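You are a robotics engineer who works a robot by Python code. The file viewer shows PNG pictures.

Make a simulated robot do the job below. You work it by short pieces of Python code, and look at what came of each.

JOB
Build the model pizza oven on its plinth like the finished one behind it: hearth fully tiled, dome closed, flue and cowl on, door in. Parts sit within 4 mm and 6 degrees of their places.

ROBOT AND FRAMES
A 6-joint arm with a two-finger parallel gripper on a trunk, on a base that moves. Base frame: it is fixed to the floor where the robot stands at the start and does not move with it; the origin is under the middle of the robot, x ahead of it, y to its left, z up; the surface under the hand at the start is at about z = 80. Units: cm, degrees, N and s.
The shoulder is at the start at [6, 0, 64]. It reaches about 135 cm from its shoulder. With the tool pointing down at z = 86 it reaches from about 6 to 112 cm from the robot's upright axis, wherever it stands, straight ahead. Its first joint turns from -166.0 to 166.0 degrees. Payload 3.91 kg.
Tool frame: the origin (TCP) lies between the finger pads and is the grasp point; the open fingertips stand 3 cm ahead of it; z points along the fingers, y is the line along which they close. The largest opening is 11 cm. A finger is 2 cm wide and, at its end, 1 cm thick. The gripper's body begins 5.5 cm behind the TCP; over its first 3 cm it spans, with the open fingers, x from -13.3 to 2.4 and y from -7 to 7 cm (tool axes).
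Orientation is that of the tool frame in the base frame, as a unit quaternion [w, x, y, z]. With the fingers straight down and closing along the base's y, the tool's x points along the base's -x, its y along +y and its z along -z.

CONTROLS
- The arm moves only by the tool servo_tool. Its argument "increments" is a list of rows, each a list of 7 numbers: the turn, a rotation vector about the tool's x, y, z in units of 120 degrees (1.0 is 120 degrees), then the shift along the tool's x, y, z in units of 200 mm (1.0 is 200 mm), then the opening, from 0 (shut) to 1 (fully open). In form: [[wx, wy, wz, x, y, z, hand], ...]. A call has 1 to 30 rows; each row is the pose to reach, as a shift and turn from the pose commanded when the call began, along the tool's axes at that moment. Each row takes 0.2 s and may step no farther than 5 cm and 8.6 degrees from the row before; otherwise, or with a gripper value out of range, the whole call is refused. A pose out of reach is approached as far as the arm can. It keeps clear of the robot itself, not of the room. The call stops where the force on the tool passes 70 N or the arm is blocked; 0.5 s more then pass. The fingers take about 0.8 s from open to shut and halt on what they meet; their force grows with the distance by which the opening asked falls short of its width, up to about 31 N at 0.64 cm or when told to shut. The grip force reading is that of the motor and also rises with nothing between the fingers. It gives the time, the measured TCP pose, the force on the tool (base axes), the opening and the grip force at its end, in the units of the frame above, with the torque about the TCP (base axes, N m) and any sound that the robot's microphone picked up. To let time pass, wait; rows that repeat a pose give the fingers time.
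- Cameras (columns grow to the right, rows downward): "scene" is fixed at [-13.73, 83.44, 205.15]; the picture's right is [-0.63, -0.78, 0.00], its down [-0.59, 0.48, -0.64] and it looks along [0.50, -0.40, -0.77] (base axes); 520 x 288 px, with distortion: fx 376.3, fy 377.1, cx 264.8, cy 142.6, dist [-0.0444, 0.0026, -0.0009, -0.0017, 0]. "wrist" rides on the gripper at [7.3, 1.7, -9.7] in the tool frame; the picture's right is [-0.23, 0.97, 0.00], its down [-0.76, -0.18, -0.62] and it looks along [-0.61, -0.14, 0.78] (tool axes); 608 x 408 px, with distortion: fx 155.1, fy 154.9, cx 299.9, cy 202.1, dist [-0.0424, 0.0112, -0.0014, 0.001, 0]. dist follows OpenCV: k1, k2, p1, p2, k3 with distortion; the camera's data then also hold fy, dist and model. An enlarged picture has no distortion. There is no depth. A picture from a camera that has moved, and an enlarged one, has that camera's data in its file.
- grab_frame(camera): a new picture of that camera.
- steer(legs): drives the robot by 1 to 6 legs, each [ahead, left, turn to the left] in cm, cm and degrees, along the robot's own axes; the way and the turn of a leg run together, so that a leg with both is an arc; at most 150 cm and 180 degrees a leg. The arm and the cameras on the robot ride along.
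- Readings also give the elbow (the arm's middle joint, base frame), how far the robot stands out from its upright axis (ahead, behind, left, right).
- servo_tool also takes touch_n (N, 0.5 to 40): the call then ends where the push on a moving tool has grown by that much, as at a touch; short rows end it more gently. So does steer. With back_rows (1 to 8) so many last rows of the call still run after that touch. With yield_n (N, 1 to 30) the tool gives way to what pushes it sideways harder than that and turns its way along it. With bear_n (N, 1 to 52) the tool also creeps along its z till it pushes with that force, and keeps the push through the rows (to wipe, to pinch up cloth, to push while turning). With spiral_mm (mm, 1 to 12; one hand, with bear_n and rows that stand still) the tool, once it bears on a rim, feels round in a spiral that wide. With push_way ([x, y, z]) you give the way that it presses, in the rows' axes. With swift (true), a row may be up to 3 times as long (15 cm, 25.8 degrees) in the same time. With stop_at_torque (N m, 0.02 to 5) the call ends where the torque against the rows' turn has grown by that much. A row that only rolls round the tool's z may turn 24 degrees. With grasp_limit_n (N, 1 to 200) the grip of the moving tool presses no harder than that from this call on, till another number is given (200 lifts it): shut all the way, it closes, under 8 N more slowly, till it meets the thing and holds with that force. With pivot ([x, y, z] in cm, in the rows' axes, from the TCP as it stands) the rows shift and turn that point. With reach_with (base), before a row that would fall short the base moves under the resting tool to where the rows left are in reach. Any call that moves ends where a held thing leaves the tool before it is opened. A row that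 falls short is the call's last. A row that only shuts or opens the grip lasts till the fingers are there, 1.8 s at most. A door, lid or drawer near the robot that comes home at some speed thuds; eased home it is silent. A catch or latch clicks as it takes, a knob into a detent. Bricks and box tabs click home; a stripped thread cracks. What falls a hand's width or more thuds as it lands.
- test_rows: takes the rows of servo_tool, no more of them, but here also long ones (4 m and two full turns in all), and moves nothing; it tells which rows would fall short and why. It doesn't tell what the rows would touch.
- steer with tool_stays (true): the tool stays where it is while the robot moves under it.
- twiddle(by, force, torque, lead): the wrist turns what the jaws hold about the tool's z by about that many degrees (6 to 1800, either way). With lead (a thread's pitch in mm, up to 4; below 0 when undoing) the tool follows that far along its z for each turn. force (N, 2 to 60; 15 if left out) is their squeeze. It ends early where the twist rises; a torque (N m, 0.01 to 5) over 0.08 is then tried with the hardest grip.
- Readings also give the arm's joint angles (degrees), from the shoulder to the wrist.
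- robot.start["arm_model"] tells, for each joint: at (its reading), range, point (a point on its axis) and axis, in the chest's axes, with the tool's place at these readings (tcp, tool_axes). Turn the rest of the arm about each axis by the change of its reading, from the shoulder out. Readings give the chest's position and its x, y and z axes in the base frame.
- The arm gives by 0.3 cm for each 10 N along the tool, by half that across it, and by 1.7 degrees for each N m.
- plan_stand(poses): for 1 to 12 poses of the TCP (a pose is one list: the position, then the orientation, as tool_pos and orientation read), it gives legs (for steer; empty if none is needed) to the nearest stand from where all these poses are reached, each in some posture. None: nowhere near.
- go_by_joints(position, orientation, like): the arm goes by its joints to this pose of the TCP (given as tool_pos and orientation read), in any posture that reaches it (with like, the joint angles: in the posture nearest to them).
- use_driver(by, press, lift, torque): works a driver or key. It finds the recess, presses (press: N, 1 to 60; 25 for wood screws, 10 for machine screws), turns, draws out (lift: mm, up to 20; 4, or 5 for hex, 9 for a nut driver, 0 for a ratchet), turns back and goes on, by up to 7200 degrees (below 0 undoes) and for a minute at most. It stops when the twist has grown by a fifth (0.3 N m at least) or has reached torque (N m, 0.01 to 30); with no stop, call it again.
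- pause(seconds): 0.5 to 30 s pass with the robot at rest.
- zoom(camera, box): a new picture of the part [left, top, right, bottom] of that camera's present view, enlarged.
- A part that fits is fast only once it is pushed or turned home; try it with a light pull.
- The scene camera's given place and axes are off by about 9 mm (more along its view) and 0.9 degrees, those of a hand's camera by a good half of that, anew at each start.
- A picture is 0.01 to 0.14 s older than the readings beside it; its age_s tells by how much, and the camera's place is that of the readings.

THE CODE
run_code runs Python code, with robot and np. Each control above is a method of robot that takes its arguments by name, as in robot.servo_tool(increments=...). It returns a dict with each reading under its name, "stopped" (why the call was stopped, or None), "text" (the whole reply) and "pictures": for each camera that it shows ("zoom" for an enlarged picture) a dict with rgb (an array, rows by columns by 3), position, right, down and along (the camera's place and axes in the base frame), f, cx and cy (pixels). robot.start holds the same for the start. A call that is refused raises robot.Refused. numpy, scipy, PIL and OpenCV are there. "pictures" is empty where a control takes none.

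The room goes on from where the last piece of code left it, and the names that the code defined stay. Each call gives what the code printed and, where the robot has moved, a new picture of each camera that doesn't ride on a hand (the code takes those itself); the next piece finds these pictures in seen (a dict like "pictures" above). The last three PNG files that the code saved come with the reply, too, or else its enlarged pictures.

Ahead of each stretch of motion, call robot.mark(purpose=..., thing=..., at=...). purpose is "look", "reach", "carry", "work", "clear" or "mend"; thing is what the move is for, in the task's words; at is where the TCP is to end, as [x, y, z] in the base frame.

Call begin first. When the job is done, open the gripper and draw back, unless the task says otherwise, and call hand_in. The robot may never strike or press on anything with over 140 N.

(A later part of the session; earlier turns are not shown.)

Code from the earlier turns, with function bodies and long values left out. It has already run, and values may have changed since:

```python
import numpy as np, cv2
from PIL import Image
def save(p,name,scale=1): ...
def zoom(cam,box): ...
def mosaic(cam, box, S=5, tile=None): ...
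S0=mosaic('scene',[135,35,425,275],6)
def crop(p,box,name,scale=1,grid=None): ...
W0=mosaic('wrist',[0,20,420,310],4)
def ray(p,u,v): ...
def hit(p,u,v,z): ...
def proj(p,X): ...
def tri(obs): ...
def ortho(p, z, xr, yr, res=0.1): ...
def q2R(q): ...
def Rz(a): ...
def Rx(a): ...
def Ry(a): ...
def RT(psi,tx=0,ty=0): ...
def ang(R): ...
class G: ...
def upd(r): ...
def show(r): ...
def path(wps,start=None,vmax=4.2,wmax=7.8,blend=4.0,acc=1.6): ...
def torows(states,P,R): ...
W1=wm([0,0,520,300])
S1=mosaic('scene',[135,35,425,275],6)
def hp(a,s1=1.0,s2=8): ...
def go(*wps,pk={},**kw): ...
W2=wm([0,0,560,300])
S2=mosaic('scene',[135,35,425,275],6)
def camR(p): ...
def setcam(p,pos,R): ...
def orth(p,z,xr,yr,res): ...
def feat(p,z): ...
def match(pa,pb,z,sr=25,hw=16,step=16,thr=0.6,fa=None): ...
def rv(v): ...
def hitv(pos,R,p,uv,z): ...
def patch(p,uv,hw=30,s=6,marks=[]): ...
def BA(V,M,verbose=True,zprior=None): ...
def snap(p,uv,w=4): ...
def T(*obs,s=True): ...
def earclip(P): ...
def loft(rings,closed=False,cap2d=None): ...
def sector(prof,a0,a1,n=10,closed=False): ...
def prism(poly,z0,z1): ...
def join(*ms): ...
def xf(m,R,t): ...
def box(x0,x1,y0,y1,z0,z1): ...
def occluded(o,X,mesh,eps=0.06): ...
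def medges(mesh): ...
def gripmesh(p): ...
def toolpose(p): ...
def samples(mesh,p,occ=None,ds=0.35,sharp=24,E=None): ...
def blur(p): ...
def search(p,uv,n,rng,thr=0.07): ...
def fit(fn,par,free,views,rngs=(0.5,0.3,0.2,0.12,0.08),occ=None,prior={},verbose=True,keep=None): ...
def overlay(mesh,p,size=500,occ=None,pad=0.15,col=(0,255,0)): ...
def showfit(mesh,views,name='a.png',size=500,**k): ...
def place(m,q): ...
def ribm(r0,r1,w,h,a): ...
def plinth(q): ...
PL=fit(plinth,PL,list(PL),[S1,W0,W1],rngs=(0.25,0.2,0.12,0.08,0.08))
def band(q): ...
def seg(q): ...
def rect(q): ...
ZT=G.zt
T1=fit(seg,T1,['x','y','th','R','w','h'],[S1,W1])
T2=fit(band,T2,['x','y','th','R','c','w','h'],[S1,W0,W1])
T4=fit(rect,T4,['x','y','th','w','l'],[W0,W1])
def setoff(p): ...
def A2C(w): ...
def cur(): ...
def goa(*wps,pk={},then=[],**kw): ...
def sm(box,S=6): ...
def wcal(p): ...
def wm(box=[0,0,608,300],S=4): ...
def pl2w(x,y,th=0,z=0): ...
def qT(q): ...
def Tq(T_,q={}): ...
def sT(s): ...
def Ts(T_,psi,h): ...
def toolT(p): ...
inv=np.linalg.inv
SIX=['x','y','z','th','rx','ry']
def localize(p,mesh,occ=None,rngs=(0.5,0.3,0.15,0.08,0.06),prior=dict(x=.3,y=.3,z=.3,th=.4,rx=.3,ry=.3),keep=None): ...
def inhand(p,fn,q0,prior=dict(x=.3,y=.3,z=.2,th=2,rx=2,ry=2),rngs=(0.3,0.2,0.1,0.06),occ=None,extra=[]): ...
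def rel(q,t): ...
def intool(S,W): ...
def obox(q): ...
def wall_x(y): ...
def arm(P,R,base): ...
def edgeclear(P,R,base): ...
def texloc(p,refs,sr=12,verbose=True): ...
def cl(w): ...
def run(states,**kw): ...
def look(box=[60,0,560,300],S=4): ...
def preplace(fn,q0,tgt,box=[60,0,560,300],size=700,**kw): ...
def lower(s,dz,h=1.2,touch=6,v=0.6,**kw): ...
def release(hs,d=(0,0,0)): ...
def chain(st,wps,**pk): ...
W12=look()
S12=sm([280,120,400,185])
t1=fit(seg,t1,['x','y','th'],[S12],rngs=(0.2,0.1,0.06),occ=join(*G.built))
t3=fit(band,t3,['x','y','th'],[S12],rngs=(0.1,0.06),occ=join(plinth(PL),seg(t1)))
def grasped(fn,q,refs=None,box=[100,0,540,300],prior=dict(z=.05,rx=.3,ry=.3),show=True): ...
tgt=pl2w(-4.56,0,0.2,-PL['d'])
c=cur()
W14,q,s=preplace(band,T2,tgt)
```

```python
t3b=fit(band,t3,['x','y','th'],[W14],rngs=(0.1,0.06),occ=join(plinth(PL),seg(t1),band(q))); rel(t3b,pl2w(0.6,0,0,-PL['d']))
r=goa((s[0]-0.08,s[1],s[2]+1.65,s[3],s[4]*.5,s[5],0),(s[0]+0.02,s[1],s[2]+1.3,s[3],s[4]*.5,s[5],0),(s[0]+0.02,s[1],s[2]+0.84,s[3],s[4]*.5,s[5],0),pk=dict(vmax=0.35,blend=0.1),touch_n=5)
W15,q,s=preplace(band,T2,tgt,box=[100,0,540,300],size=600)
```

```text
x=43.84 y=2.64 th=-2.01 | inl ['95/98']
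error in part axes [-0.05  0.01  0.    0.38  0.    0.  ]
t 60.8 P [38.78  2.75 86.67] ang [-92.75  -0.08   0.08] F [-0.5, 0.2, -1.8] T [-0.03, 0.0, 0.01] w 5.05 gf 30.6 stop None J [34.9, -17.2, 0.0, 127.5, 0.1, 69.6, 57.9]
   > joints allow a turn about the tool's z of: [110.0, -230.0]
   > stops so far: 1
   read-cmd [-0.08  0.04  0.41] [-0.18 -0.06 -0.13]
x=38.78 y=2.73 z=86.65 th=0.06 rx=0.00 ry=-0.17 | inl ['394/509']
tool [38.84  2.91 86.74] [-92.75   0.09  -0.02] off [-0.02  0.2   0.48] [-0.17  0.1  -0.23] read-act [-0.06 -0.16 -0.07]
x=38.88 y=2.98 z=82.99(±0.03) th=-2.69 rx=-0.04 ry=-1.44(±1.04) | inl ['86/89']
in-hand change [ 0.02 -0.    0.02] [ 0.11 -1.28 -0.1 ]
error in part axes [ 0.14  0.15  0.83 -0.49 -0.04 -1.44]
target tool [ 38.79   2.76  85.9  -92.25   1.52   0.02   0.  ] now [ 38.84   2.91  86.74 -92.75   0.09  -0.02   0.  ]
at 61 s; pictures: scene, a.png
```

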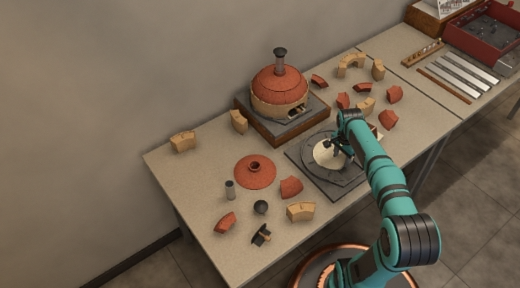

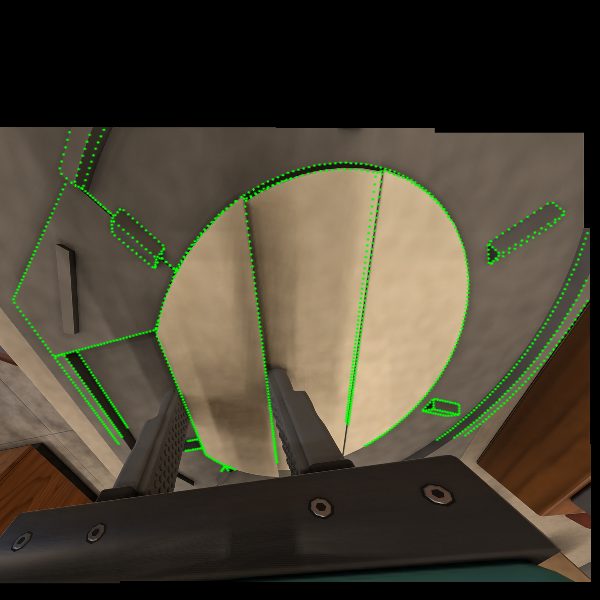

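```python
A1=T((S0,977,1095),(W0,998,249))[0]; A2=T((S0,1107,1084),(W0,742,142))[0]; print(A1,A2,np.linalg.norm(A1-A2))
def init2(a,b,r,alpha=25.5):
    # a,b: two corners at radius r, a at +alpha, b at -alpha -> pose with origin on the block (r=10.5)
    d=(a-b)[:2]; th=np.degrees(np.arctan2(d[1],d[0]))-90; u=np.array([np.cos(np.radians(th)),np.sin(np.radians(th))])
    c=(a+b)[:2]/2+u*(10.5-r*np.cos(np.radians(alpha))); return dict(x=c[0],y=c[1],z=ZT,th=th,rx=0,ry=0)
def wallprof(q): return [(q['ri'],0),(q['ro'],0),(q['ro'],q['h']+q['hl']),(q['rt'],q['h']+q['hl']),(q['rb'],q['h']),(q['ri'],q['h'])]
def wall(q):
    pr=np.array(wallprof(q)); al=360/14-np.degrees(q['g']/pr[:,0])
    m=join(sector(pr,-al,al,10),xf(ribm(q['r0'],q['r1'],q['rw'],q['rh'],0),np.eye(3),[0,0,q['h']]))
    return place(xf(m,np.eye(3),[-10.5,0,0]),q)
WS=dict(ri=8.6,ro=12.45,h=A1[2]-ZT,hl=0.5,rt=12.05,rb=11.9,g=0.04,r0=9.3,r1=11.2,rw=0.45,rh=0.45)
wa=dict(WS,**init2(A1,A2,8.6)); print(wa)
wa=fit(wall,wa,['x','y','th'],[S0,W0,W1,W2],rngs=(0.4,0.2))
wa=fit(wall,wa,['x','y','th']+list(WS),[S0,W0,W1,W2],rngs=(0.25,0.15,0.1,0.06))
showfit(wall(wa),[S0,W0,W1],size=520)
crop(S0,[1070,100,1670,520],'b.png',2.4,50)
```

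```text
[31.84 35.54 87.73] [27.84 28.96 86.99] 7.742444733241685
{'ri': 8.6, 'ro': 12.45, 'h': np.float64(7.58200693668519), 'hl': 0.5, 'rt': 12.05, 'rb': 11.9, 'g': 0.04, 'r0': 9.3, 'r1': 11.2, 'rw': 0.45, 'rh': 0.45, 'x': np.float64(32.17954463431143), 'y': np.float64(30.828831767750465), 'z': np.float64(80.14820542493091), 'th': np.float64(-31.300016706940156), 'rx': 0, 'ry': 0}
x=32.13 y=30.75 th=-31.75 | inl ['184/290', '95/246', '116/243', '121/194']
x=32.19(±0.04) y=30.71 th=-31.81 ri=8.57(±0.05) ro=12.37(±0.05) h=7.49 hl=0.53 rt=12.00(±0.05) rb=12.00(±0.05) g=0.01 r0=9.21(±0.05) r1=11.07(±0.05) rw=0.45 rh=0.49 | inl ['220/290', '126/246', '112/230', '117/198']
at 61 s; pictures: a.png, b.png
```

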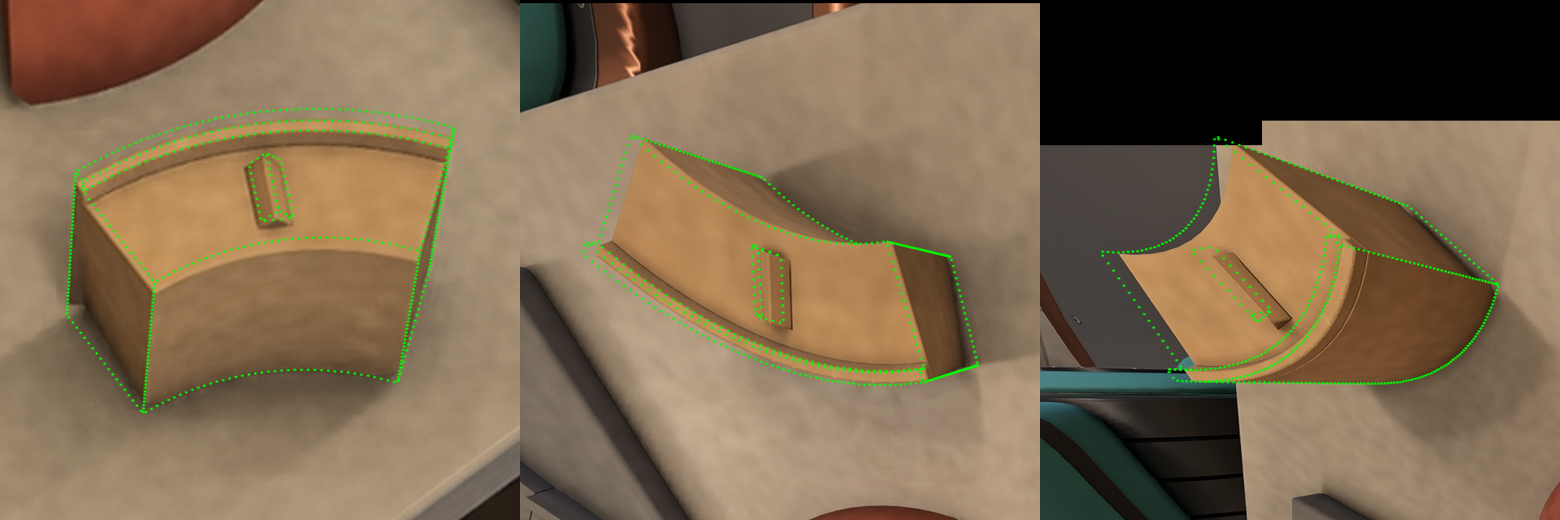

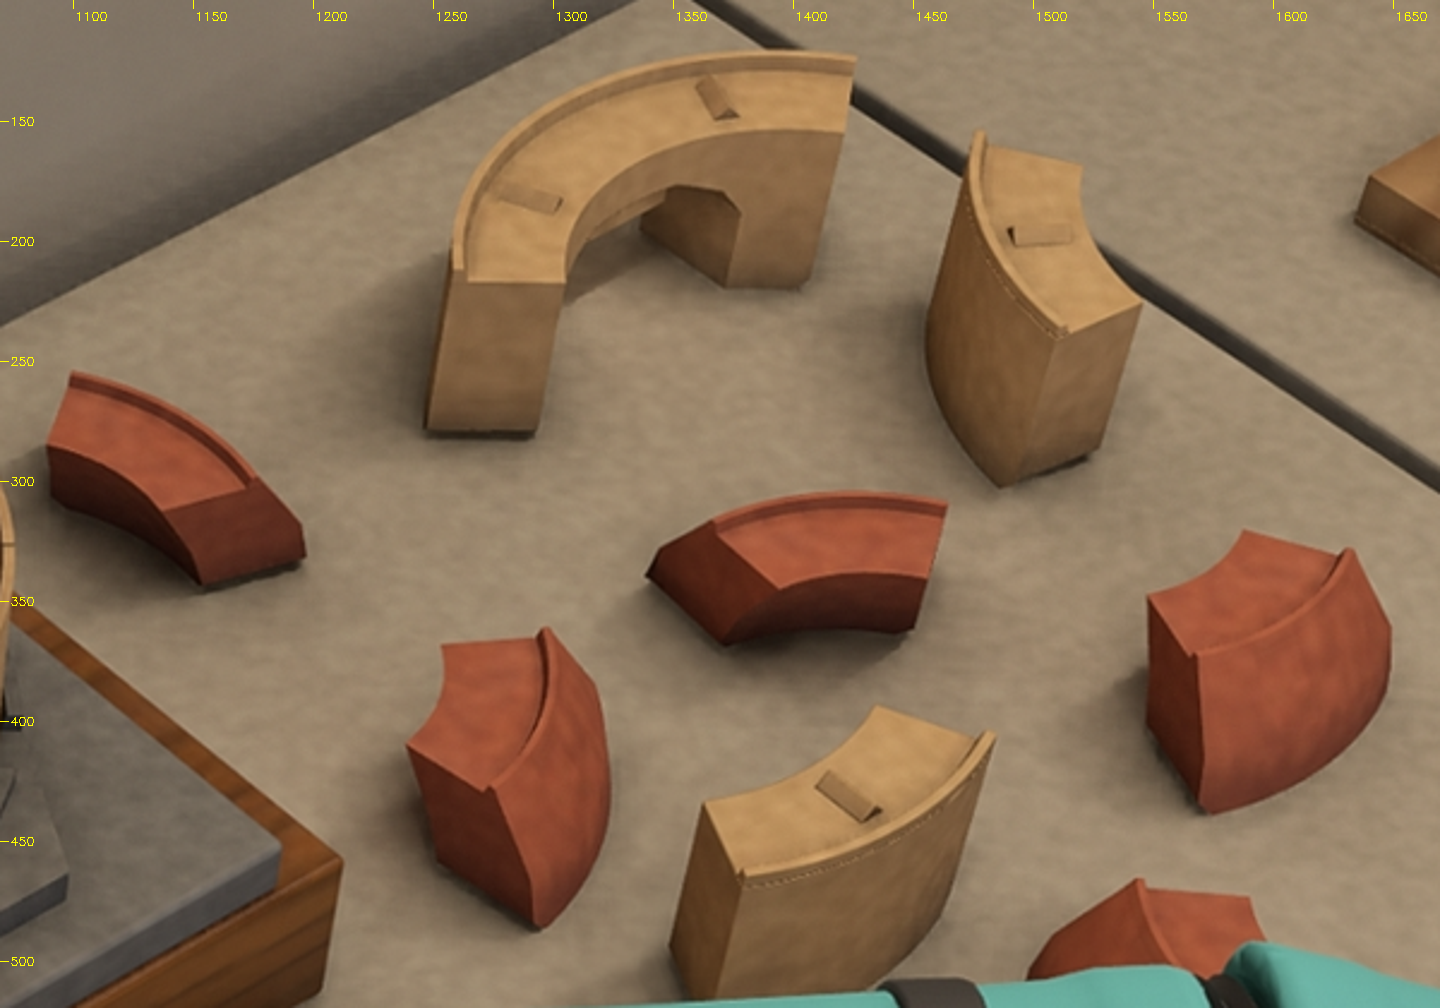

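```python
def wall(q):
    pr=np.array([(q['ri'],0),(q['ro'],0),(q['ro'],q['ch']),(q['ro'],q['h']+q['hl']),(q['rt'],q['h']+q['hl']),(q['rb'],q['h']),(q['ri'],q['h']),(q['ri'],q['ch'])])
    al=360/14-np.degrees((q['g']+np.where(pr[:,1]==0,q['ch'],0))/pr[:,0])
    m=join(sector(pr,-al,al,10),xf(ribm(q['r0'],q['r1'],q['rw'],q['rh'],0),np.eye(3),[0,0,q['h']]))
    return place(xf(m,np.eye(3),[-10.5,0,0]),q)
WS=dict(ri=8.57,ro=12.37,h=6.9,hl=0.5,rt=12.05,rb=11.9,g=0.04,r0=9.2,r1=11.1,rw=0.45,rh=0.45,ch=0.45)
wa.update(WS)
wa=fit(wall,wa,['x','y','th','h'],[S0,W0,W1,W2],rngs=(0.3,0.2))
wa=fit(wall,wa,['x','y','th']+list(WS),[S0,W0,W1,W2],rngs=(0.2,0.15,0.1,0.06))
showfit(wall(wa),[S0,W0,W1],size=450)
Image.fromarray(np.hstack([patch(S0,(975,935),90,3),patch(W0,(975,600),135,2),patch(W1,(835,565),135,2)])).save('b.png')
```

```text
x=32.16 y=30.73 th=-31.79 h=6.95 | inl ['268/284', '202/241', '192/242', '170/204']
x=32.15 y=30.74 th=-31.78 ri=8.58(±0.03) ro=12.42(±0.03) h=6.97 hl=0.47 rt=12.06(±0.03) rb=11.86(±0.03) g=0.03 r0=9.32(±0.03) r1=11.29(±0.03) rw=0.51 rh=0.42 ch=0.61 | inl ['268/283', '216/240', '232/248', '178/204']
at 61 s; pictures: a.png, b.png
```

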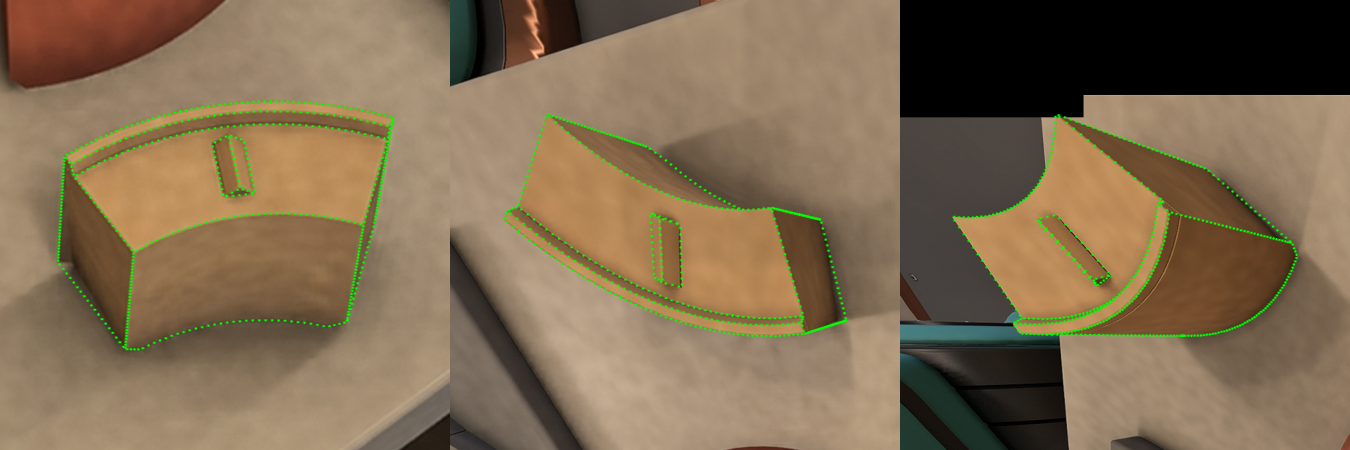

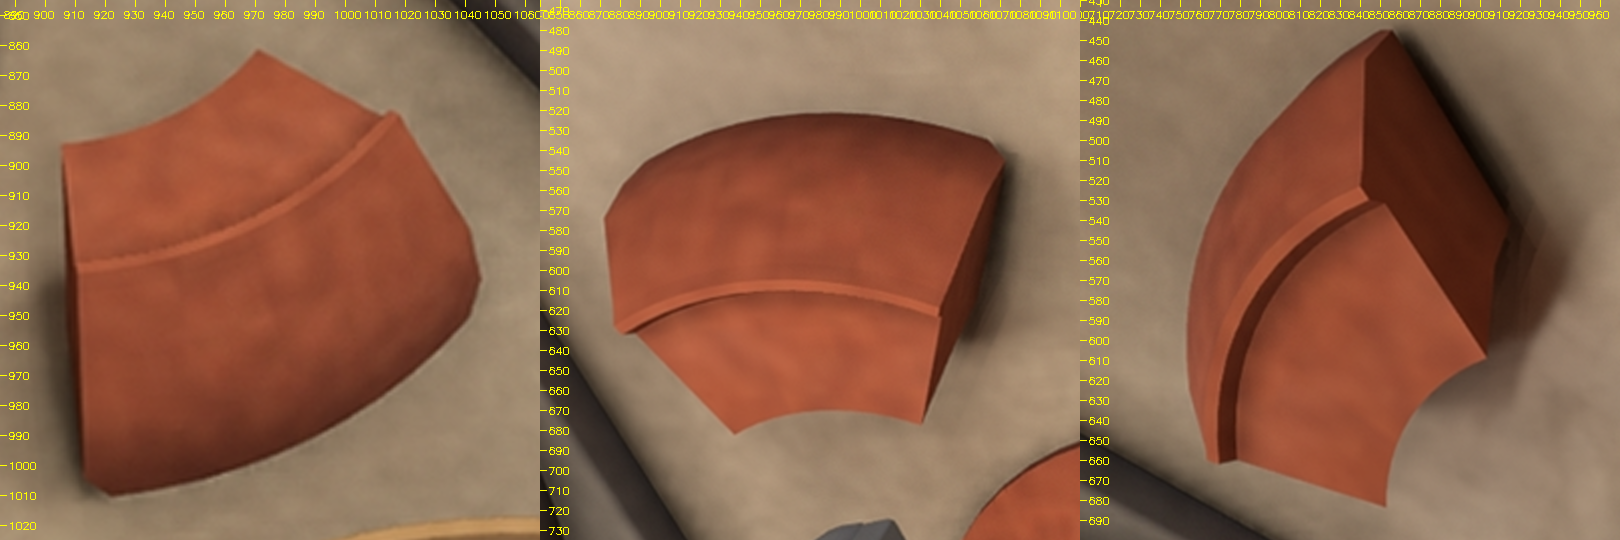

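```python
WS={k:wa[k] for k in WS}
Ai=T((S0,906,893),(W0,1031,676),(W1,903,608),s=False); Bi=T((S0,971,861),(W0,937,682),(W1,853,683),s=False)
Ao=T((S0,910,935),(W0,1040,623),(W1,840,523),s=False); Bo=T((S0,1018,883),(W0,877,627),(W1,764,660),s=False)
Ab=T((S0,912,1004),(W0,1072,545),(W1,857,446),s=False); Ak=T((W0,1056,579),(W1,842,462),s=False)
for v in (Ai,Bi,Ao,Bo,Ab,Ak): print(v)
k=1/(2*np.sin(np.radians(25.6))); ri=np.linalg.norm((Ai[0]-Bi[0])[:2])*k; ro=np.linalg.norm((Ao[0]-Bo[0])[:2])*k; print(ri,ro)
def dome(q):
    pr=np.array([(q['rbi'],0),(q['rbo'],0),(q['rbo']-(q['rbo']-q['rk'])*q['ch']/q['zk'],q['ch']),(q['rk'],q['zk']),(q['rto'],q['h']+q['hl']),(q['rt'],q['h']+q['hl']),(q['rb'],q['h']),(q['ri'],q['h']),(q['rki'],q['zki']),(q['rbi']-(q['rbi']-q['rki'])*q['ch']/q['zki'],q['ch'])])
    al=360/14-np.degrees((q['g']+np.where(pr[:,1]==0,q['ch'],0))/pr[:,0])
    return place(xf(sector(pr,-al,al,10),np.eye(3),[-9.0,0,0]),q)
def initd(a,b,r):
    q=init2(a,b,r); u=np.array([np.cos(np.radians(q['th'])),np.sin(np.radians(q['th']))]); q['x']-=1.5*u[0]; q['y']-=1.5*u[1]; return q
DS=dict(rbi=8.0,rbo=11.7,rk=11.1,zk=1.9,rto=ro,h=Ai[0][2]-ZT,hl=0.45,rt=ro-0.3,rb=ro-0.45,ri=ri,rki=7.0,zki=2.0,ch=0.55,g=0.03)
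da=dict(DS,**initd(Bo[0],Ao[0],ro)); print(da['x'],da['y'],da['th'])
showfit(dome(da),[S0,W0,W1,W2],size=400)
```

```text
(array([46.8 , 28.11, 84.55]), [0.04, 0.04, 0.0])
(array([46.  , 23.28, 84.62]), [0.02, 0.01, 0.02])
(array([44.02, 30.2 , 85.15]), [0.06, 0.08, 0.03])
(array([42.62, 22.28, 84.97]), [0.03, 0.04, 0.01])
(array([42.06, 31.5 , 80.72]), [0.03, 0.03, 0.02])
(array([42.76, 31.34, 83.35]), [0.26, 0.26])
5.667979253549727 9.30539028979036
42.72650985509217 26.34866570814283 -189.99358161537083
at 61 s; pictures: a.png
```

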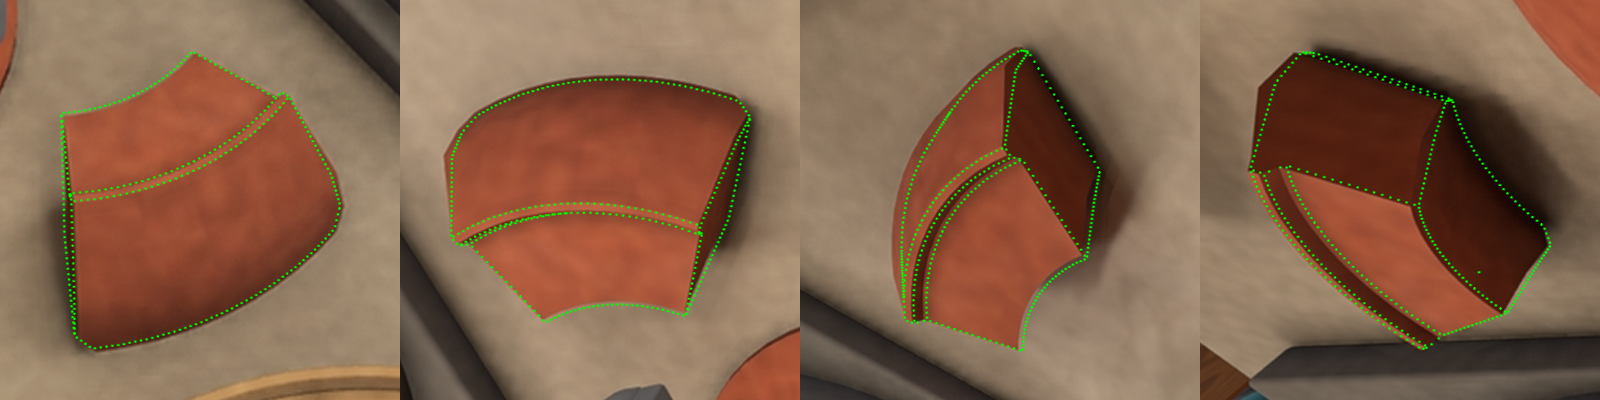

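```python
da.update(rk=11.45,zk=2.0,th=170)
da=fit(dome,da,['x','y','th']+list(DS),[S0,W0,W1,W2,W12],rngs=(0.3,0.2,0.15,0.1,0.06),prior={k:0.3 for k in DS})
DS={k:da[k] for k in DS}
zt_=ZT+DS['h']; zw=ZT+WS['h']
def B(u,v): return (1070+u/2.4,100+v/2.4)
D={'a':da}
for n,a,b in [('b',B(778,588),B(928,576)),('c',B(47,446),B(165,508)),('d',B(443,645),B(407,745)),('e',B(1244,530),B(1147,596)),('g',(587,1192),(646,1135))]:
    pa,pb=hit(S0,*a,zt_),hit(S0,*b,zt_)
    q=dict(DS,**initd(pa,pb,DS['ri'])); D[n]=fit(dome,q,['x','y','th'],[S0,S2,W0],rngs=(0.5,0.3,0.15,0.08))
pa,pb=hit(S2,1591,474,zt_),hit(S2,1625,520,zt_)
D['f']=fit(dome,dict(DS,**initd(pa,pb,DS['ri'])),['x','y','th'],[S2,W0],rngs=(0.6,0.3,0.15,0.08))
WL={'a':wa}
for n,p,a,b in [('b',S0,(282,681),(387,641)),('c',S2,(656,470),(708,532)),('d',S0,B(878,705),B(705,803)),('e',S0,B(1083,167),B(1143,302))]:
    pa,pb=hit(p,*a,zw),hit(p,*b,zw)
    q=dict(WS,**init2(pa,pb,WS['ri'])); WL[n]=fit(wall,q,['x','y','th'],[p,W0] if n in 'de' else [p,W1,W2],rngs=(0.6,0.3,0.15,0.08))
top=np.hstack([overlay(dome(D[n]),S2 if n=='f' else S0,250) for n in 'abcdefg'])
bot=np.hstack([overlay(wall(WL[n]),S2 if n=='c' else S0,250) for n in 'abcde']+[overlay(dome(da),W2,250),overlay(dome(da),W1,250)])
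Image.fromarray(np.vstack([top,bot])).save('a.png')
```

```text
x=42.65(±0.05) y=26.35 th=170.36 rbi=7.92(±0.05) rbo=11.75(±0.05) rk=11.21(±0.05) zk=2.16 rto=9.26(±0.05) h=4.48 hl=0.39 rt=9.01(±0.05) rb=8.87(±0.05) ri=5.73(±0.05) rki=7.14(±0.06) zki=2.17(±0.08) ch=0.58 g=0.03 | inl ['158/162', '166/170', '175/178', '178/181']
x=63.59 y=-39.13 th=-33.67 | inl ['181/194', '181/194', '167/181']
x=80.35 y=-25.71 th=-83.01 | inl ['165/181', '166/181', '55/181']
x=62.46 y=-24.41 th=-149.28 | inl ['169/178', '133/178', '179/183']
x=50.22 y=-46.37 th=-179.67 | inl ['159/166', '160/166', '167/182']
x=46.72 y=54.16 th=10.40 | inl ['168/176', '166/176', '170/171']
x=39.23 y=-37.75 th=-115.44(±0.33) | inl ['58/208', '23/81']
x=87.79 y=46.22 th=-13.42 | inl ['255/281', '103/108', '138/152']
x=81.48 y=16.77 th=-96.73 | inl ['102/251', '32/53', '11/53']
x=52.22 y=-26.83 th=-184.07 | inl ['211/240', '226/242']
x=63.46 y=-57.06 th=-125.43 | inl ['75/256', '101/253']
at 61 s; pictures: a.png
```

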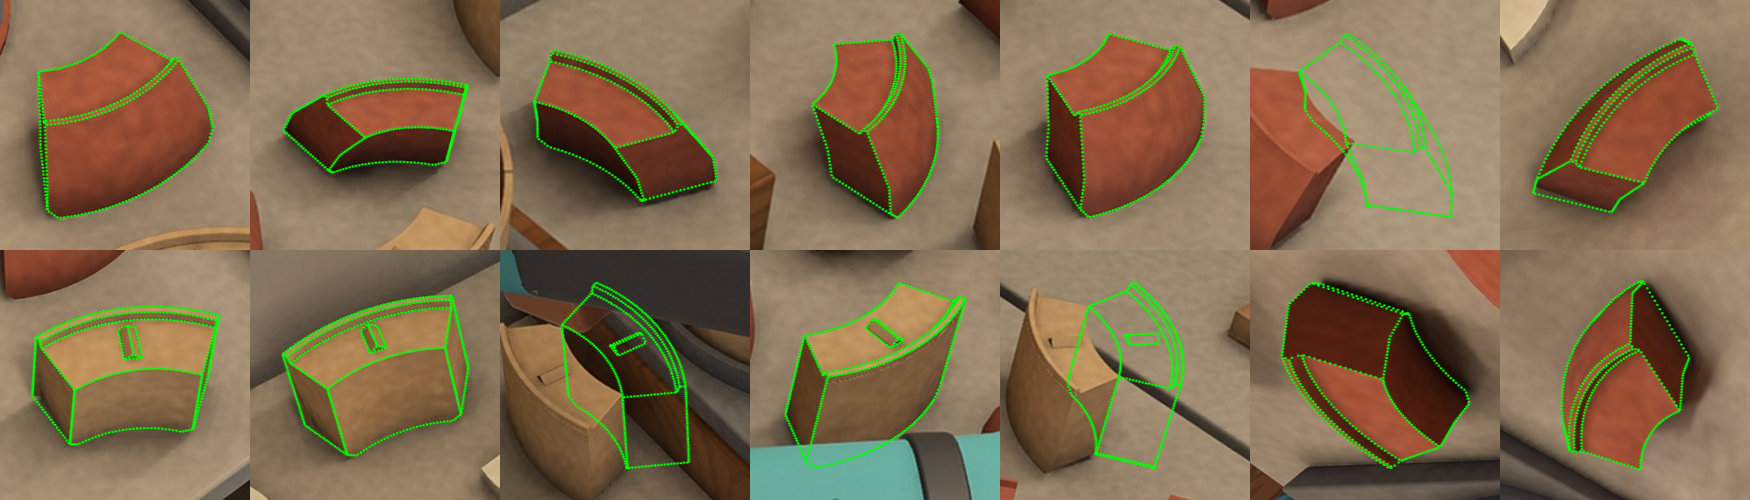

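```python
pa,pb=hit(S2,1591,474,zt_),hit(S2,1625,520,zt_)
D['f']=fit(dome,dict(DS,**initd(pb,pa,DS['ri'])),['x','y','th'],[S2,W0],rngs=(0.6,0.3,0.15,0.08))
for n,p,a,b in [('c',S2,(656,470),(708,532)),('e',S0,B(1083,167),B(1143,302))]:
    pa,pb=hit(p,*b,zw),hit(p,*a,zw)
    q=dict(WS,**init2(pa,pb,WS['ri'])); WL[n]=fit(wall,q,['x','y','th'],[p,W0] if n in 'de' else [p,W1,W2],rngs=(0.6,0.3,0.15,0.08))
def arch(q):
    ri,ro,h,ch=q['ri'],q['ro'],q['h'],q['ch']; ms=[]; A=360/7
    top=[(ro,h+q['hl']),(q['rt'],h+q['hl']),(q['rb'],h),(ri,h)]
    def ring(zb,af):
        pr=np.array([(ri,zb),(ro,zb)]+top); a=af(pr[:,0]); return np.c_[pr[:,0]*np.cos(a),pr[:,0]*np.sin(a),pr[:,1]]
    ae=lambda r,g:np.radians(A)-g/r; ay=lambda r,y:np.arcsin(y/r); hw,ho,cc=q['hw'],q['ho'],q['cc']
    half=[ring(ho,lambda r,y=y:ay(r,y)) for y in np.linspace(0,hw-cc,4)]+[ring(ho-cc,lambda r:ay(r,hw)),ring(0,lambda r:ay(r,hw+0.002))]
    half+=[ring(0,lambda r,t=t:ay(r,hw)*(1-t)+t*ae(r,ch+q['g'])) for t in(0.25,0.5,0.75,1)]+[ring(ch,lambda r:ae(r,q['g']))]
    rings=np.array([r*[1,-1,1] for r in half[:0:-1]]+half)
    m=join(loft(rings,False,np.array([(ri,0),(ro,0)]+top)),*[xf(ribm(q['r0'],q['r1'],q['rw'],q['rh'],sg*A/2),np.eye(3),[0,0,h]) for sg in(1,-1)])
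    return place(xf(m,np.eye(3),[-10.5,0,0]),q)
pa,pb=hit(S0,*B(565,282),zw),hit(S0,*B(843,132),zw)
AR=dict(WS,hw=4.4,ho=5.2,cc=1.0,**init2(pa,pb,WS['ri'],51.2))
AR=fit(arch,AR,['x','y','th'],[S0,W0],rngs=(0.4,0.2)); AR=fit(arch,AR,['x','y','th','hw','ho','cc'],[S0,W0],rngs=(0.4,0.3,0.15,0.08))
def rev(prof,q,n=32): return place(sector(prof,0,360,n,True),q)
def cap(q): return rev([(q['rh'],0),(q['R'],0),(q['R'],q['e']),(q['rc'],q['zc']),(q['rc'],q['h']),(q['rci'],q['h']),(q['rci'],q['zs']),(q['rh'],q['zs'])],q)
def flue(q): return rev([(q['ri'],0),(q['ro'],0),(q['ro'],q['h']),(q['ri'],q['h'])],q,24)
c=T((S1,752,802),(W1,942/.8,566/.8),(W0,1167,833),s=False); print(c)
CP=dict(x=c[0][0],y=c[0][1],z=ZT,th=0,rx=0,ry=0,R=8.6,e=0.5,rc=2.35,zc=c[0][2]-ZT-2,h=c[0][2]-ZT,rci=1.85,zs=c[0][2]-ZT-1.8,rh=1.3)
CP=fit(cap,CP,['x','y','R','e','rc','zc','h','rci','zs','rh'],[S1,W0,W1,W2],rngs=(0.4,0.3,0.2,0.1,0.06))
c=T((S0,600,913),(W0,1402,799),(W1,1055/.8,264/.8),s=False); print(c)
FL=dict(x=c[0][0],y=c[0][1],z=ZT,th=0,rx=0,ry=0,ro=1.6,ri=1.35,h=c[0][2]-ZT)
FL=fit(flue,FL,['x','y','ro','ri','h'],[S1,W0,W1,W2],rngs=(0.3,0.2,0.1,0.06))
Image.fromarray(np.hstack([overlay(dome(D['f']),S2,250),overlay(wall(WL['c']),S2,250),overlay(wall(WL['e']),S0,250),overlay(arch(AR),S0,250),overlay(arch(AR),W0,250),overlay(cap(CP),W2,250),overlay(flue(FL),W0,250)])).save('a.png')
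Image.fromarray(np.hstack([patch(W2,(225,600),170,1),patch(S0,(790,1055),56,3)[:336,:336].repeat(1,0)[:,:] if False else cv2.resize(patch(S0,(790,1055),56,3),(340,340)),cv2.resize(patch(S0,(905,145),56,3),(340,340)),cv2.resize(patch(S0,(790,1225),85,2),(340,340)),cv2.resize(patch(W0,(1370,245),130,2),(340,340))])).save('b.png')
```

```text
x=42.13 y=-30.95 th=69.15 | inl ['132/161', '110/120']
x=82.28 y=22.15 th=84.13 | inl ['226/246', '52/61', '47/48']
x=66.66 y=-52.59 th=54.86 | inl ['225/235', '179/228']
x=79.98 y=-45.60 th=-2.54 | inl ['431/469', '393/446']
x=79.99 y=-45.58 th=-2.47 hw=4.52 ho=5.16 cc=0.92(±0.03) | inl ['446/482', '409/457']
(array([58.72, 31.28, 84.39]), [0.18, 0.02, 0.17])
x=58.67 y=31.30 R=8.68 e=0.48 rc=2.50 zc=2.79 h=4.57 rci=2.02 zs=2.64 rh=1.59 | inl ['347/357', '334/342', '328/343', '249/271']
(array([55.16, 45.59, 89.25]), [0.03, 0.04, 0.07])
x=55.24 y=45.56 ro=1.79 ri=1.54 h=8.95 | inl ['109/112', '104/111', '66/72', '84/89']
at 61 s; pictures: a.png, b.png
```

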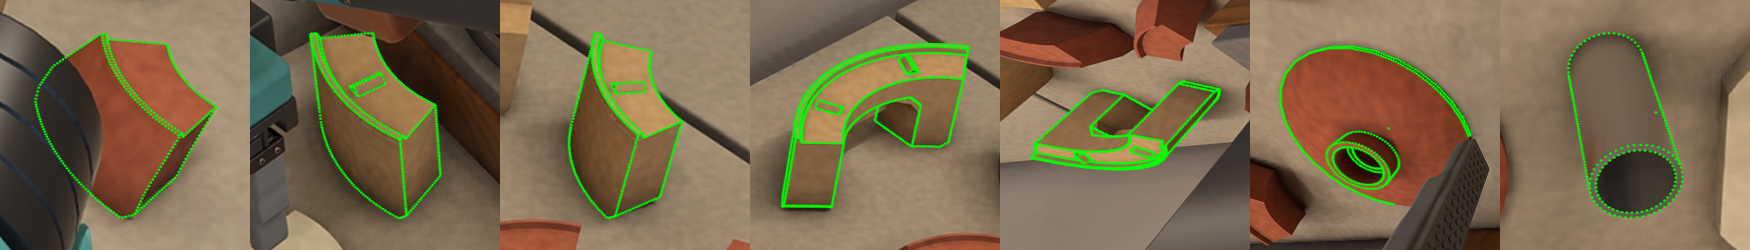

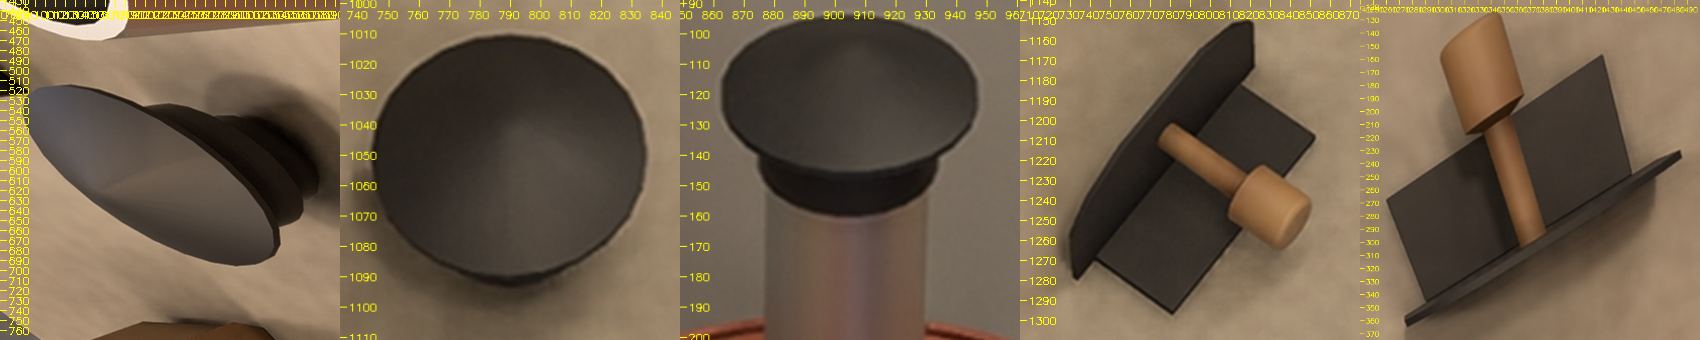

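```python
from scipy.spatial import cKDTree
def cloud(mesh,ds=0.35):
    v,f=mesh; out=[v]
    for a,b,c in v[f]:
        n=max(1,int(np.ceil(np.linalg.norm(b-a)/ds))); m=max(1,int(np.ceil(np.linalg.norm(c-a)/ds)))
        u,w=np.meshgrid(np.linspace(0,1,n+1),np.linspace(0,1,m+1)); k=u+w<=1.0001
        out.append(a+u[k][:,None]*(b-a)+w[k][:,None]*(c-a))
    P=np.vstack(out); _,i=np.unique(np.round(P/(ds*0.6)).astype(int),axis=0,return_index=True); return P[i]
c=hit(S0,902,232,ZT+5+3.17+6.97+4.48+4.57)
RC=dict(CP,x=c[0],y=c[1],z=c[2]-4.57); RC=fit(cap,RC,['x','y','z'],[S0],rngs=(0.6,0.3,0.2,0.1),prior=dict(x=3,y=3,z=3))
cw=T((S0,790,1052),(W0,1248,538),(W1,740/.8,164/.8),s=False); print('cowl',cw)
OB={}
for n,q in WL.items(): OB['wall_'+n]=cloud(wall(q))
for n,q in D.items(): OB['dome_'+n]=cloud(dome(q))
OB['arch']=cloud(arch(AR)); OB['cap']=cloud(cap(CP)); OB['flue']=cloud(flue(FL)); OB['T4']=cloud(rect(T4))
OB['cowl']=cloud(rev([(0.1,0),(2.9,0),(2.9,4.2),(0.1,5.5)],dict(x=cw[0][0],y=cw[0][1],z=ZT,th=0)))
OB['door']=cloud(box(29,38,42,52,ZT,ZT+5),0.6)
OB['plinth']=np.vstack([cloud(plinth(PL)),cloud(place(box(-15.8,14.5,-14.6,14.6,-3.17,-1.16),PL),0.7)])
rz=RC['z']; OB['model']=np.vstack([cloud(rev([(0.1,-14),(13.3,-14),(12.6,-4),(11.3,-2.2),(9.3,0.5),(2.6,3),(3,9),(3,15),(0.1,16)],dict(RC)),0.8),cloud(place(box(-17.5,16,-16,16,ZT-rz,-12.5),dict(RC,th=-2.4)),1.0)])
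def sdbox(P,b):
    lo=np.array(b[0::2]);hi=np.array(b[1::2]); d=np.maximum(lo-P,P-hi); return np.linalg.norm(np.maximum(d,0),axis=1)+np.minimum(d.max(1),0)
def gboxes(w):
    h=w/2; return {'fing':[(-1.05,1.05,h,h+1.1,0.5,3),(-1.05,1.05,-h-1.1,-h,0.5,3),(-1.2,1.2,h,h+1.8,-5.5,0.8),(-1.2,1.2,-h-1.8,-h,-5.5,0.8)],
      'body':[(-2.4,2.4,-7,7,-12,-5.5),(-4.6,4.6,-4.6,4.6,-26,-10)],'box':[(-13.3,-2.4,-4.6,4.6,-14,-5.5)],'cam':[(2.4,10,-0.5,3.8,-14,-8.2)]}
def segd(P,a,b):
    t=np.clip((P-a)@(b-a)/((b-a)@(b-a)),0,1); return np.linalg.norm(P-a-t[:,None]*(b-a),axis=1)
def check(states,skip=[],held=None,wheld=None,lim=2.5,base=None):
    st=np.array(states); fine=[st[0]]
    for a,b in zip(st[:-1],st[1:]): fine+=[a+(b-a)*t for t in(0.5,1)]
    best={}; base=G.base if base is None else base
    def note(k,d,i):
        if d<best.get(k,(lim,0))[0]: best[k]=(round(float(d),2),i/2)
    trees={n:cKDTree(P) for n,P in OB.items() if n not in skip} if held is not None else {}
    for i,s in enumerate(fine):
        P=s[:3]+G.off; R=RT(*(s[3:6]+G.aoff)); w=wheld if wheld else s[6]*11; bx=gboxes(w); sh,el,wr=arm(P,R,base)
        cor=np.array([[b[i_],b[2+j],b[4+k]] for bs in bx.values() for b in bs for i_ in(0,1) for j in(0,1) for k in(0,1)])@R.T+P
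        note(('wall','hand'),(wall_x(cor[:,1])+1.2-cor[:,0]).min(),i); note(('table','hand'),cor[:,2].min()-ZT,i)
        note(('edge','arm'),edgeclear(P,R,base)-4.7,i)
        Hh=None if held is None else held@R.T+P
        for n,Q in OB.items():
            if n in skip: continue
            note((n,'arm'),min(segd(Q[::7],sh,el).min()-5.5,segd(Q[::7],el,wr).min()-5.5),i)
            Qn=Q[np.abs(Q-P).max(1)<28]
            if len(Qn)==0: continue
            L=(Qn-P)@R
            for k,bs in bx.items(): note((n,k),min(sdbox(L,b).min() for b in bs),i)
            if Hh is not None: note((n,'held'),trees[n].query(Hh,distance_upper_bound=lim+1)[0].min(),i)
    print(len(st),'rows; near:',', '.join(f'{a}-{b} {d}@{i}' for (a,b),(d,i) in sorted(best.items(),key=lambda t:t[1][0])))
    return best
c=cur()
st0=release([0.42,0.5,0.54],d=(-0.08,-0.08,0.03))
st=chain(st0[-1:],[(c[0],c[1],92.5,c[3],0,0,0.58),(41.3,-17,92.5,-164,0,0,0.68),(41.36,-19.41,88.5,-172.84,0,0,0.68)],blend=[3,2])
check(st,skip=['plinth']); check(chain(st[-1:],[(41.36,-19.41,83.97,-172.84,0,0,0.65)]),skip=['T4'])
```

```text
x=77.89(±0.05) y=2.33(±0.04) z=100.84(±0.05) | inl ['300/347']
cowl (array([43.06, 40.61, 83.28]), [0.04, 0.05, 0.09])
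14 rows; near: 
4 rows; near: table-hand 0.82@3.0, plinth-fing 2.35@3.0
at 61 s; pictures: none, as the robot has not moved
```

```python
robot.mark(purpose='clear',thing='front hearth tile',at=[float(c[0]),float(c[1]),float(c[2]+0.1)])
r=run(st0,quiet=True)
robot.mark(purpose='reach',thing='mouth hearth tile',at=[41.36,-19.41,83.97])
r=run(st[1:])
W16=look([20,0,600,300]); texloc(W16,[S0,S2,S12,W0])
q=dict(T4,rx=0,ry=0); q=fit(rect,q,['x','y','th','w','l','h'],[W16,S12]); T4.update({k:q[k] for k in 'wlh'})
crop(W16,[0,0,W16['rgb'].shape[1],W16['rgb'].shape[0]],'a.png',0.45)
```

```text
t 65.7 P [ 41.26 -19.63  88.53] ang [-172.66   -0.01    0.11] F [0.5, -0.6, -0.4] T [0.0, -0.01, -0.02] w 7.51 gf 0.1 stop None J [52.3, -0.7, 0.0, 110.5, 0.1, 70.0, 120.4]
   > joints allow a turn about the tool's z of: [50.0, -290.0]
   > stops so far: 1
   read-cmd [-0.12 -0.02  0.51] [ 0.01  0.1  -0.11]
tex 216 216 corr [-0.05  0.27  0.   -0.    0.2   0.02] tool [ 41.2  -19.32  88.48] [-172.64    0.03   -0.08] read-act [ 0.06 -0.31  0.05]
x=41.36 y=-19.40 th=97.07 w=5.65 l=8.85 h=1.53 | inl ['104/106', '130/135']
at 66 s; pictures: scene, a.png
```

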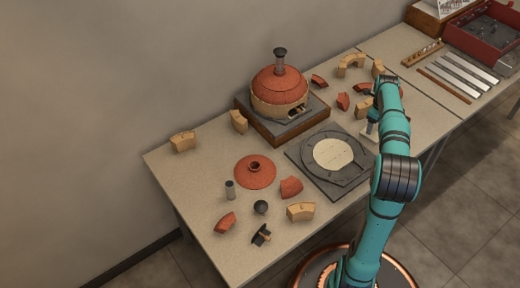

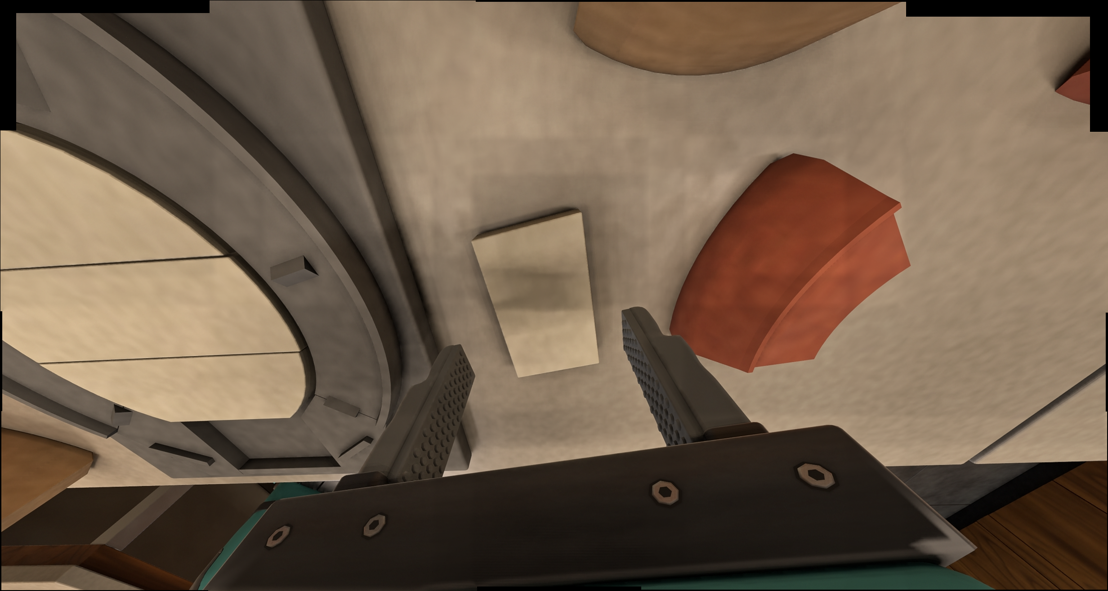

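```python
S16=sm([285,125,385,200])
def refit(fn,q,nom,views,others,free=['x','y','th'],rngs=(0.2,0.1,0.06)):
    q=fit(fn,q,free,views,rngs=rngs,occ=join(*others),verbose=False); rel(q,nom); return q
t2=dict(T2,**pl2w(-4.5,0.07,-0.2,-PL['d'])); t3.update(pl2w(0.68,0,0,-PL['d']))
for it in range(2):
    t2=refit(band,t2,pl2w(-4.57,0,0,-PL['d']),[S16,W16],[plinth(PL),band(t3),seg(t1)],rngs=(0.1,0.06))
    t3=refit(band,t3,pl2w(0.6,0,0,-PL['d']),[S16,W16],[plinth(PL),band(t2),seg(t1)],rngs=(0.1,0.06))
    t1=refit(seg,t1,pl2w(5.79,0,0,-PL['d']),[S16,W16],[plinth(PL),band(t3),band(t2)],rngs=(0.1,0.06))
G.built=[plinth(PL),band(t3),seg(t1),band(t2)]
r=goa((q['x'],q['y'],86.5,q['th']-270,0,0,0.67),(q['x'],q['y'],83.97,q['th']-270,0,0,0.66),then=cl(5.65),pk=dict(vmax=2.5,blend=1))
W17,q=grasped(rect,q,show=False)
assert abs(G.w-5.65)<0.15 and abs(G.H[0,3])<0.4 and 3.7<G.H[2,3]<4.0
tgt=pl2w(-10.07,0,180,-PL['d'])
s=Ts(qT(tgt)@inv(G.H),-92,0); print(s)
robot.mark(purpose='carry',thing='mouth hearth tile',at=[float(s[0]),float(s[1]),86.75])
G.off,G.aoff=np.array([-0.06,0.12,0.5]),np.array([0.05,0.12,-0.1]); c=cur()
st=path([A2C(w) for w in [(c[0],c[1],91,c[3],0,0,0),(s[0]+0.3,s[1]-1.5,91,s[3]-5,0,0,0),(s[0],s[1],s[2]+1.95,s[3],s[4],s[5],0)]],start=G.C,blend=[2.5,1.5])
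def heldpts(fn,q0): return cloud(xf(fn(dict(q0,x=0,y=0,z=0,th=0,rx=0,ry=0)),G.H[:3,:3],G.H[:3,3]))
del OB['T4']
b=check(st,held=heldpts(rect,T4),wheld=5.65)
r=run(st)
W18,q,s=preplace(rect,T4,tgt)
```

```text
error in part axes [ 0.12  0.13  0.   -0.16  0.    0.  ]
error in part axes [ 0.11 -0.03  0.   -0.21  0.    0.  ]
error in part axes [ 0.04  0.07  0.   -0.01  0.    0.  ]
error in part axes [ 0.12  0.13  0.   -0.16  0.    0.  ]
error in part axes [ 0.11 -0.03  0.   -0.22  0.    0.  ]
error in part axes [ 0.04  0.07  0.   -0.01  0.    0.  ]
t 68.0 P [ 41.54 -19.72  84.02] ang [-173.01   -0.14    0.34] F [1.3, -0.5, 1.0] T [0.05, -0.14, -0.02] w 5.64 gf 30.1 stop None J [52.1, 0.8, 0.0, 113.8, 0.2, 65.2, 121.0]
   > mean force: [-0.17, -0.49, 1.02]
   > joints allow a turn about the tool's z of: [50.0, -290.0]
   > stops so far: 1
   read-cmd [-0.   -0.02  0.51] [-0.05  0.    0.03]
x=41.30 y=-19.43 z=80.09 th=97.13 rx=0.14 ry=-0.02 | inl ['103/106']
H [-0.06  0.01  3.88] [-0. -1.  0. -1.  0.  0. -0. -0. -1.]
[ 33.22   3.12  86.03 -92.45  -0.02   0.14   0.  ]
14 rows; near: plinth-held 0.79@13.0, plinth-fing 1.66@13.0, table-hand 2.04@0.0
t 72.1 P [33.36  3.06 88.1 ] ang [-92.43  -0.16   0.33] F [0.5, 0.7, -1.1] T [0.07, 0.01, 0.0] w 5.64 gf 30.3 stop None J [39.9, -22.4, 0.0, 129.8, 0.3, 72.6, 52.7]
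   > joints allow a turn about the tool's z of: [120.0, -220.0]
   > stops so far: 1
   read-cmd [0.08 0.06 0.62] [ 0.07 -0.02  0.09]
x=33.28 y=2.99 z=88.12 th=-0.11 rx=-0.01 ry=-0.17 | inl ['448/563']
tool [33.32  3.19 88.03] [-92.54   0.12   0.27] off [0.05 0.19 0.55] [-0.04  0.26  0.03] read-act [ 0.04 -0.13  0.07]
x=33.32 y=3.15 z=84.16 th=177.50 rx=-0.07 ry=-0.19 | inl ['104/106']
in-hand change [ 0.01 -0.01  0.01] [ 0.06 -0.05 -0.01]
error in part axes [-0.09 -0.09  2.01 -0.1  -0.07 -0.19]
target tool [ 33.22   3.11  86.02 -92.44  -0.06   0.2    0.  ] now [ 33.32   3.19  88.03 -92.54   0.12   0.27   0.  ]
at 72 s; pictures: scene, a.png
```

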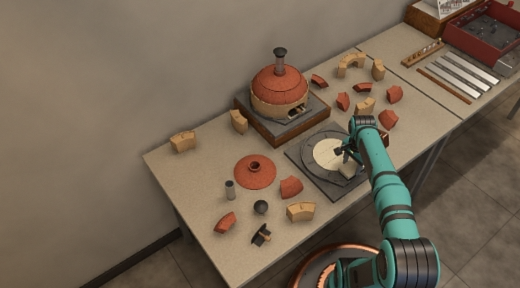

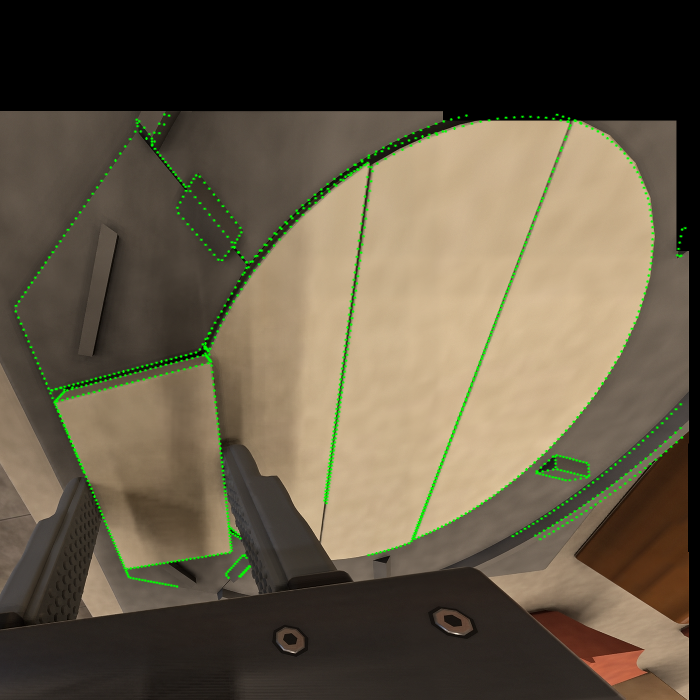

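```python
c=cur(); s2=c.copy(); s2[0]-=0.05; s2[1]-=0.07; s2[2]=s[2]
r=lower(s2,0.78,h=0.9,touch=4,v=0.4)
W19,q,s=preplace(rect,T4,tgt,box=[100,0,540,300],size=600)
```

```text
t 74.0 P [33.37  2.89 86.78] ang [-92.43  -0.16   0.33] F [0.2, 0.9, -1.0] T [0.01, 0.01, 0.0] w 5.64 gf 30.6 stop None J [40.0, -22.0, 0.0, 131.0, 0.3, 71.1, 52.6]
   > joints allow a turn about the tool's z of: [120.0, -220.0]
   > stops so far: 1
   read-cmd [ 0.14 -0.04  0.53] [ 0.07 -0.02  0.09]
x=33.20 y=2.91 z=86.76 th=-0.04 rx=-0.24 ry=-0.14 | inl ['397/460']
tool [33.29  3.1  86.76] [-92.5    0.03   0.49] off [0.06 0.17 0.51] [-0.    0.16  0.26] read-act [ 0.08 -0.21  0.02]
x=33.30 y=3.09 z=82.91 th=177.55 rx=-0.38 ry=0.00 | inl ['105/106']
in-hand change [-0.01 -0.01  0.01] [-0.09  0.09  0.01]
error in part axes [-0.07 -0.03  0.76 -0.05 -0.38  0.  ]
target tool [ 33.22   3.1   86.   -92.45   0.03   0.11   0.  ] now [ 33.29   3.1   86.76 -92.5    0.03   0.49   0.  ]
at 74 s; pictures: scene, a.png
```

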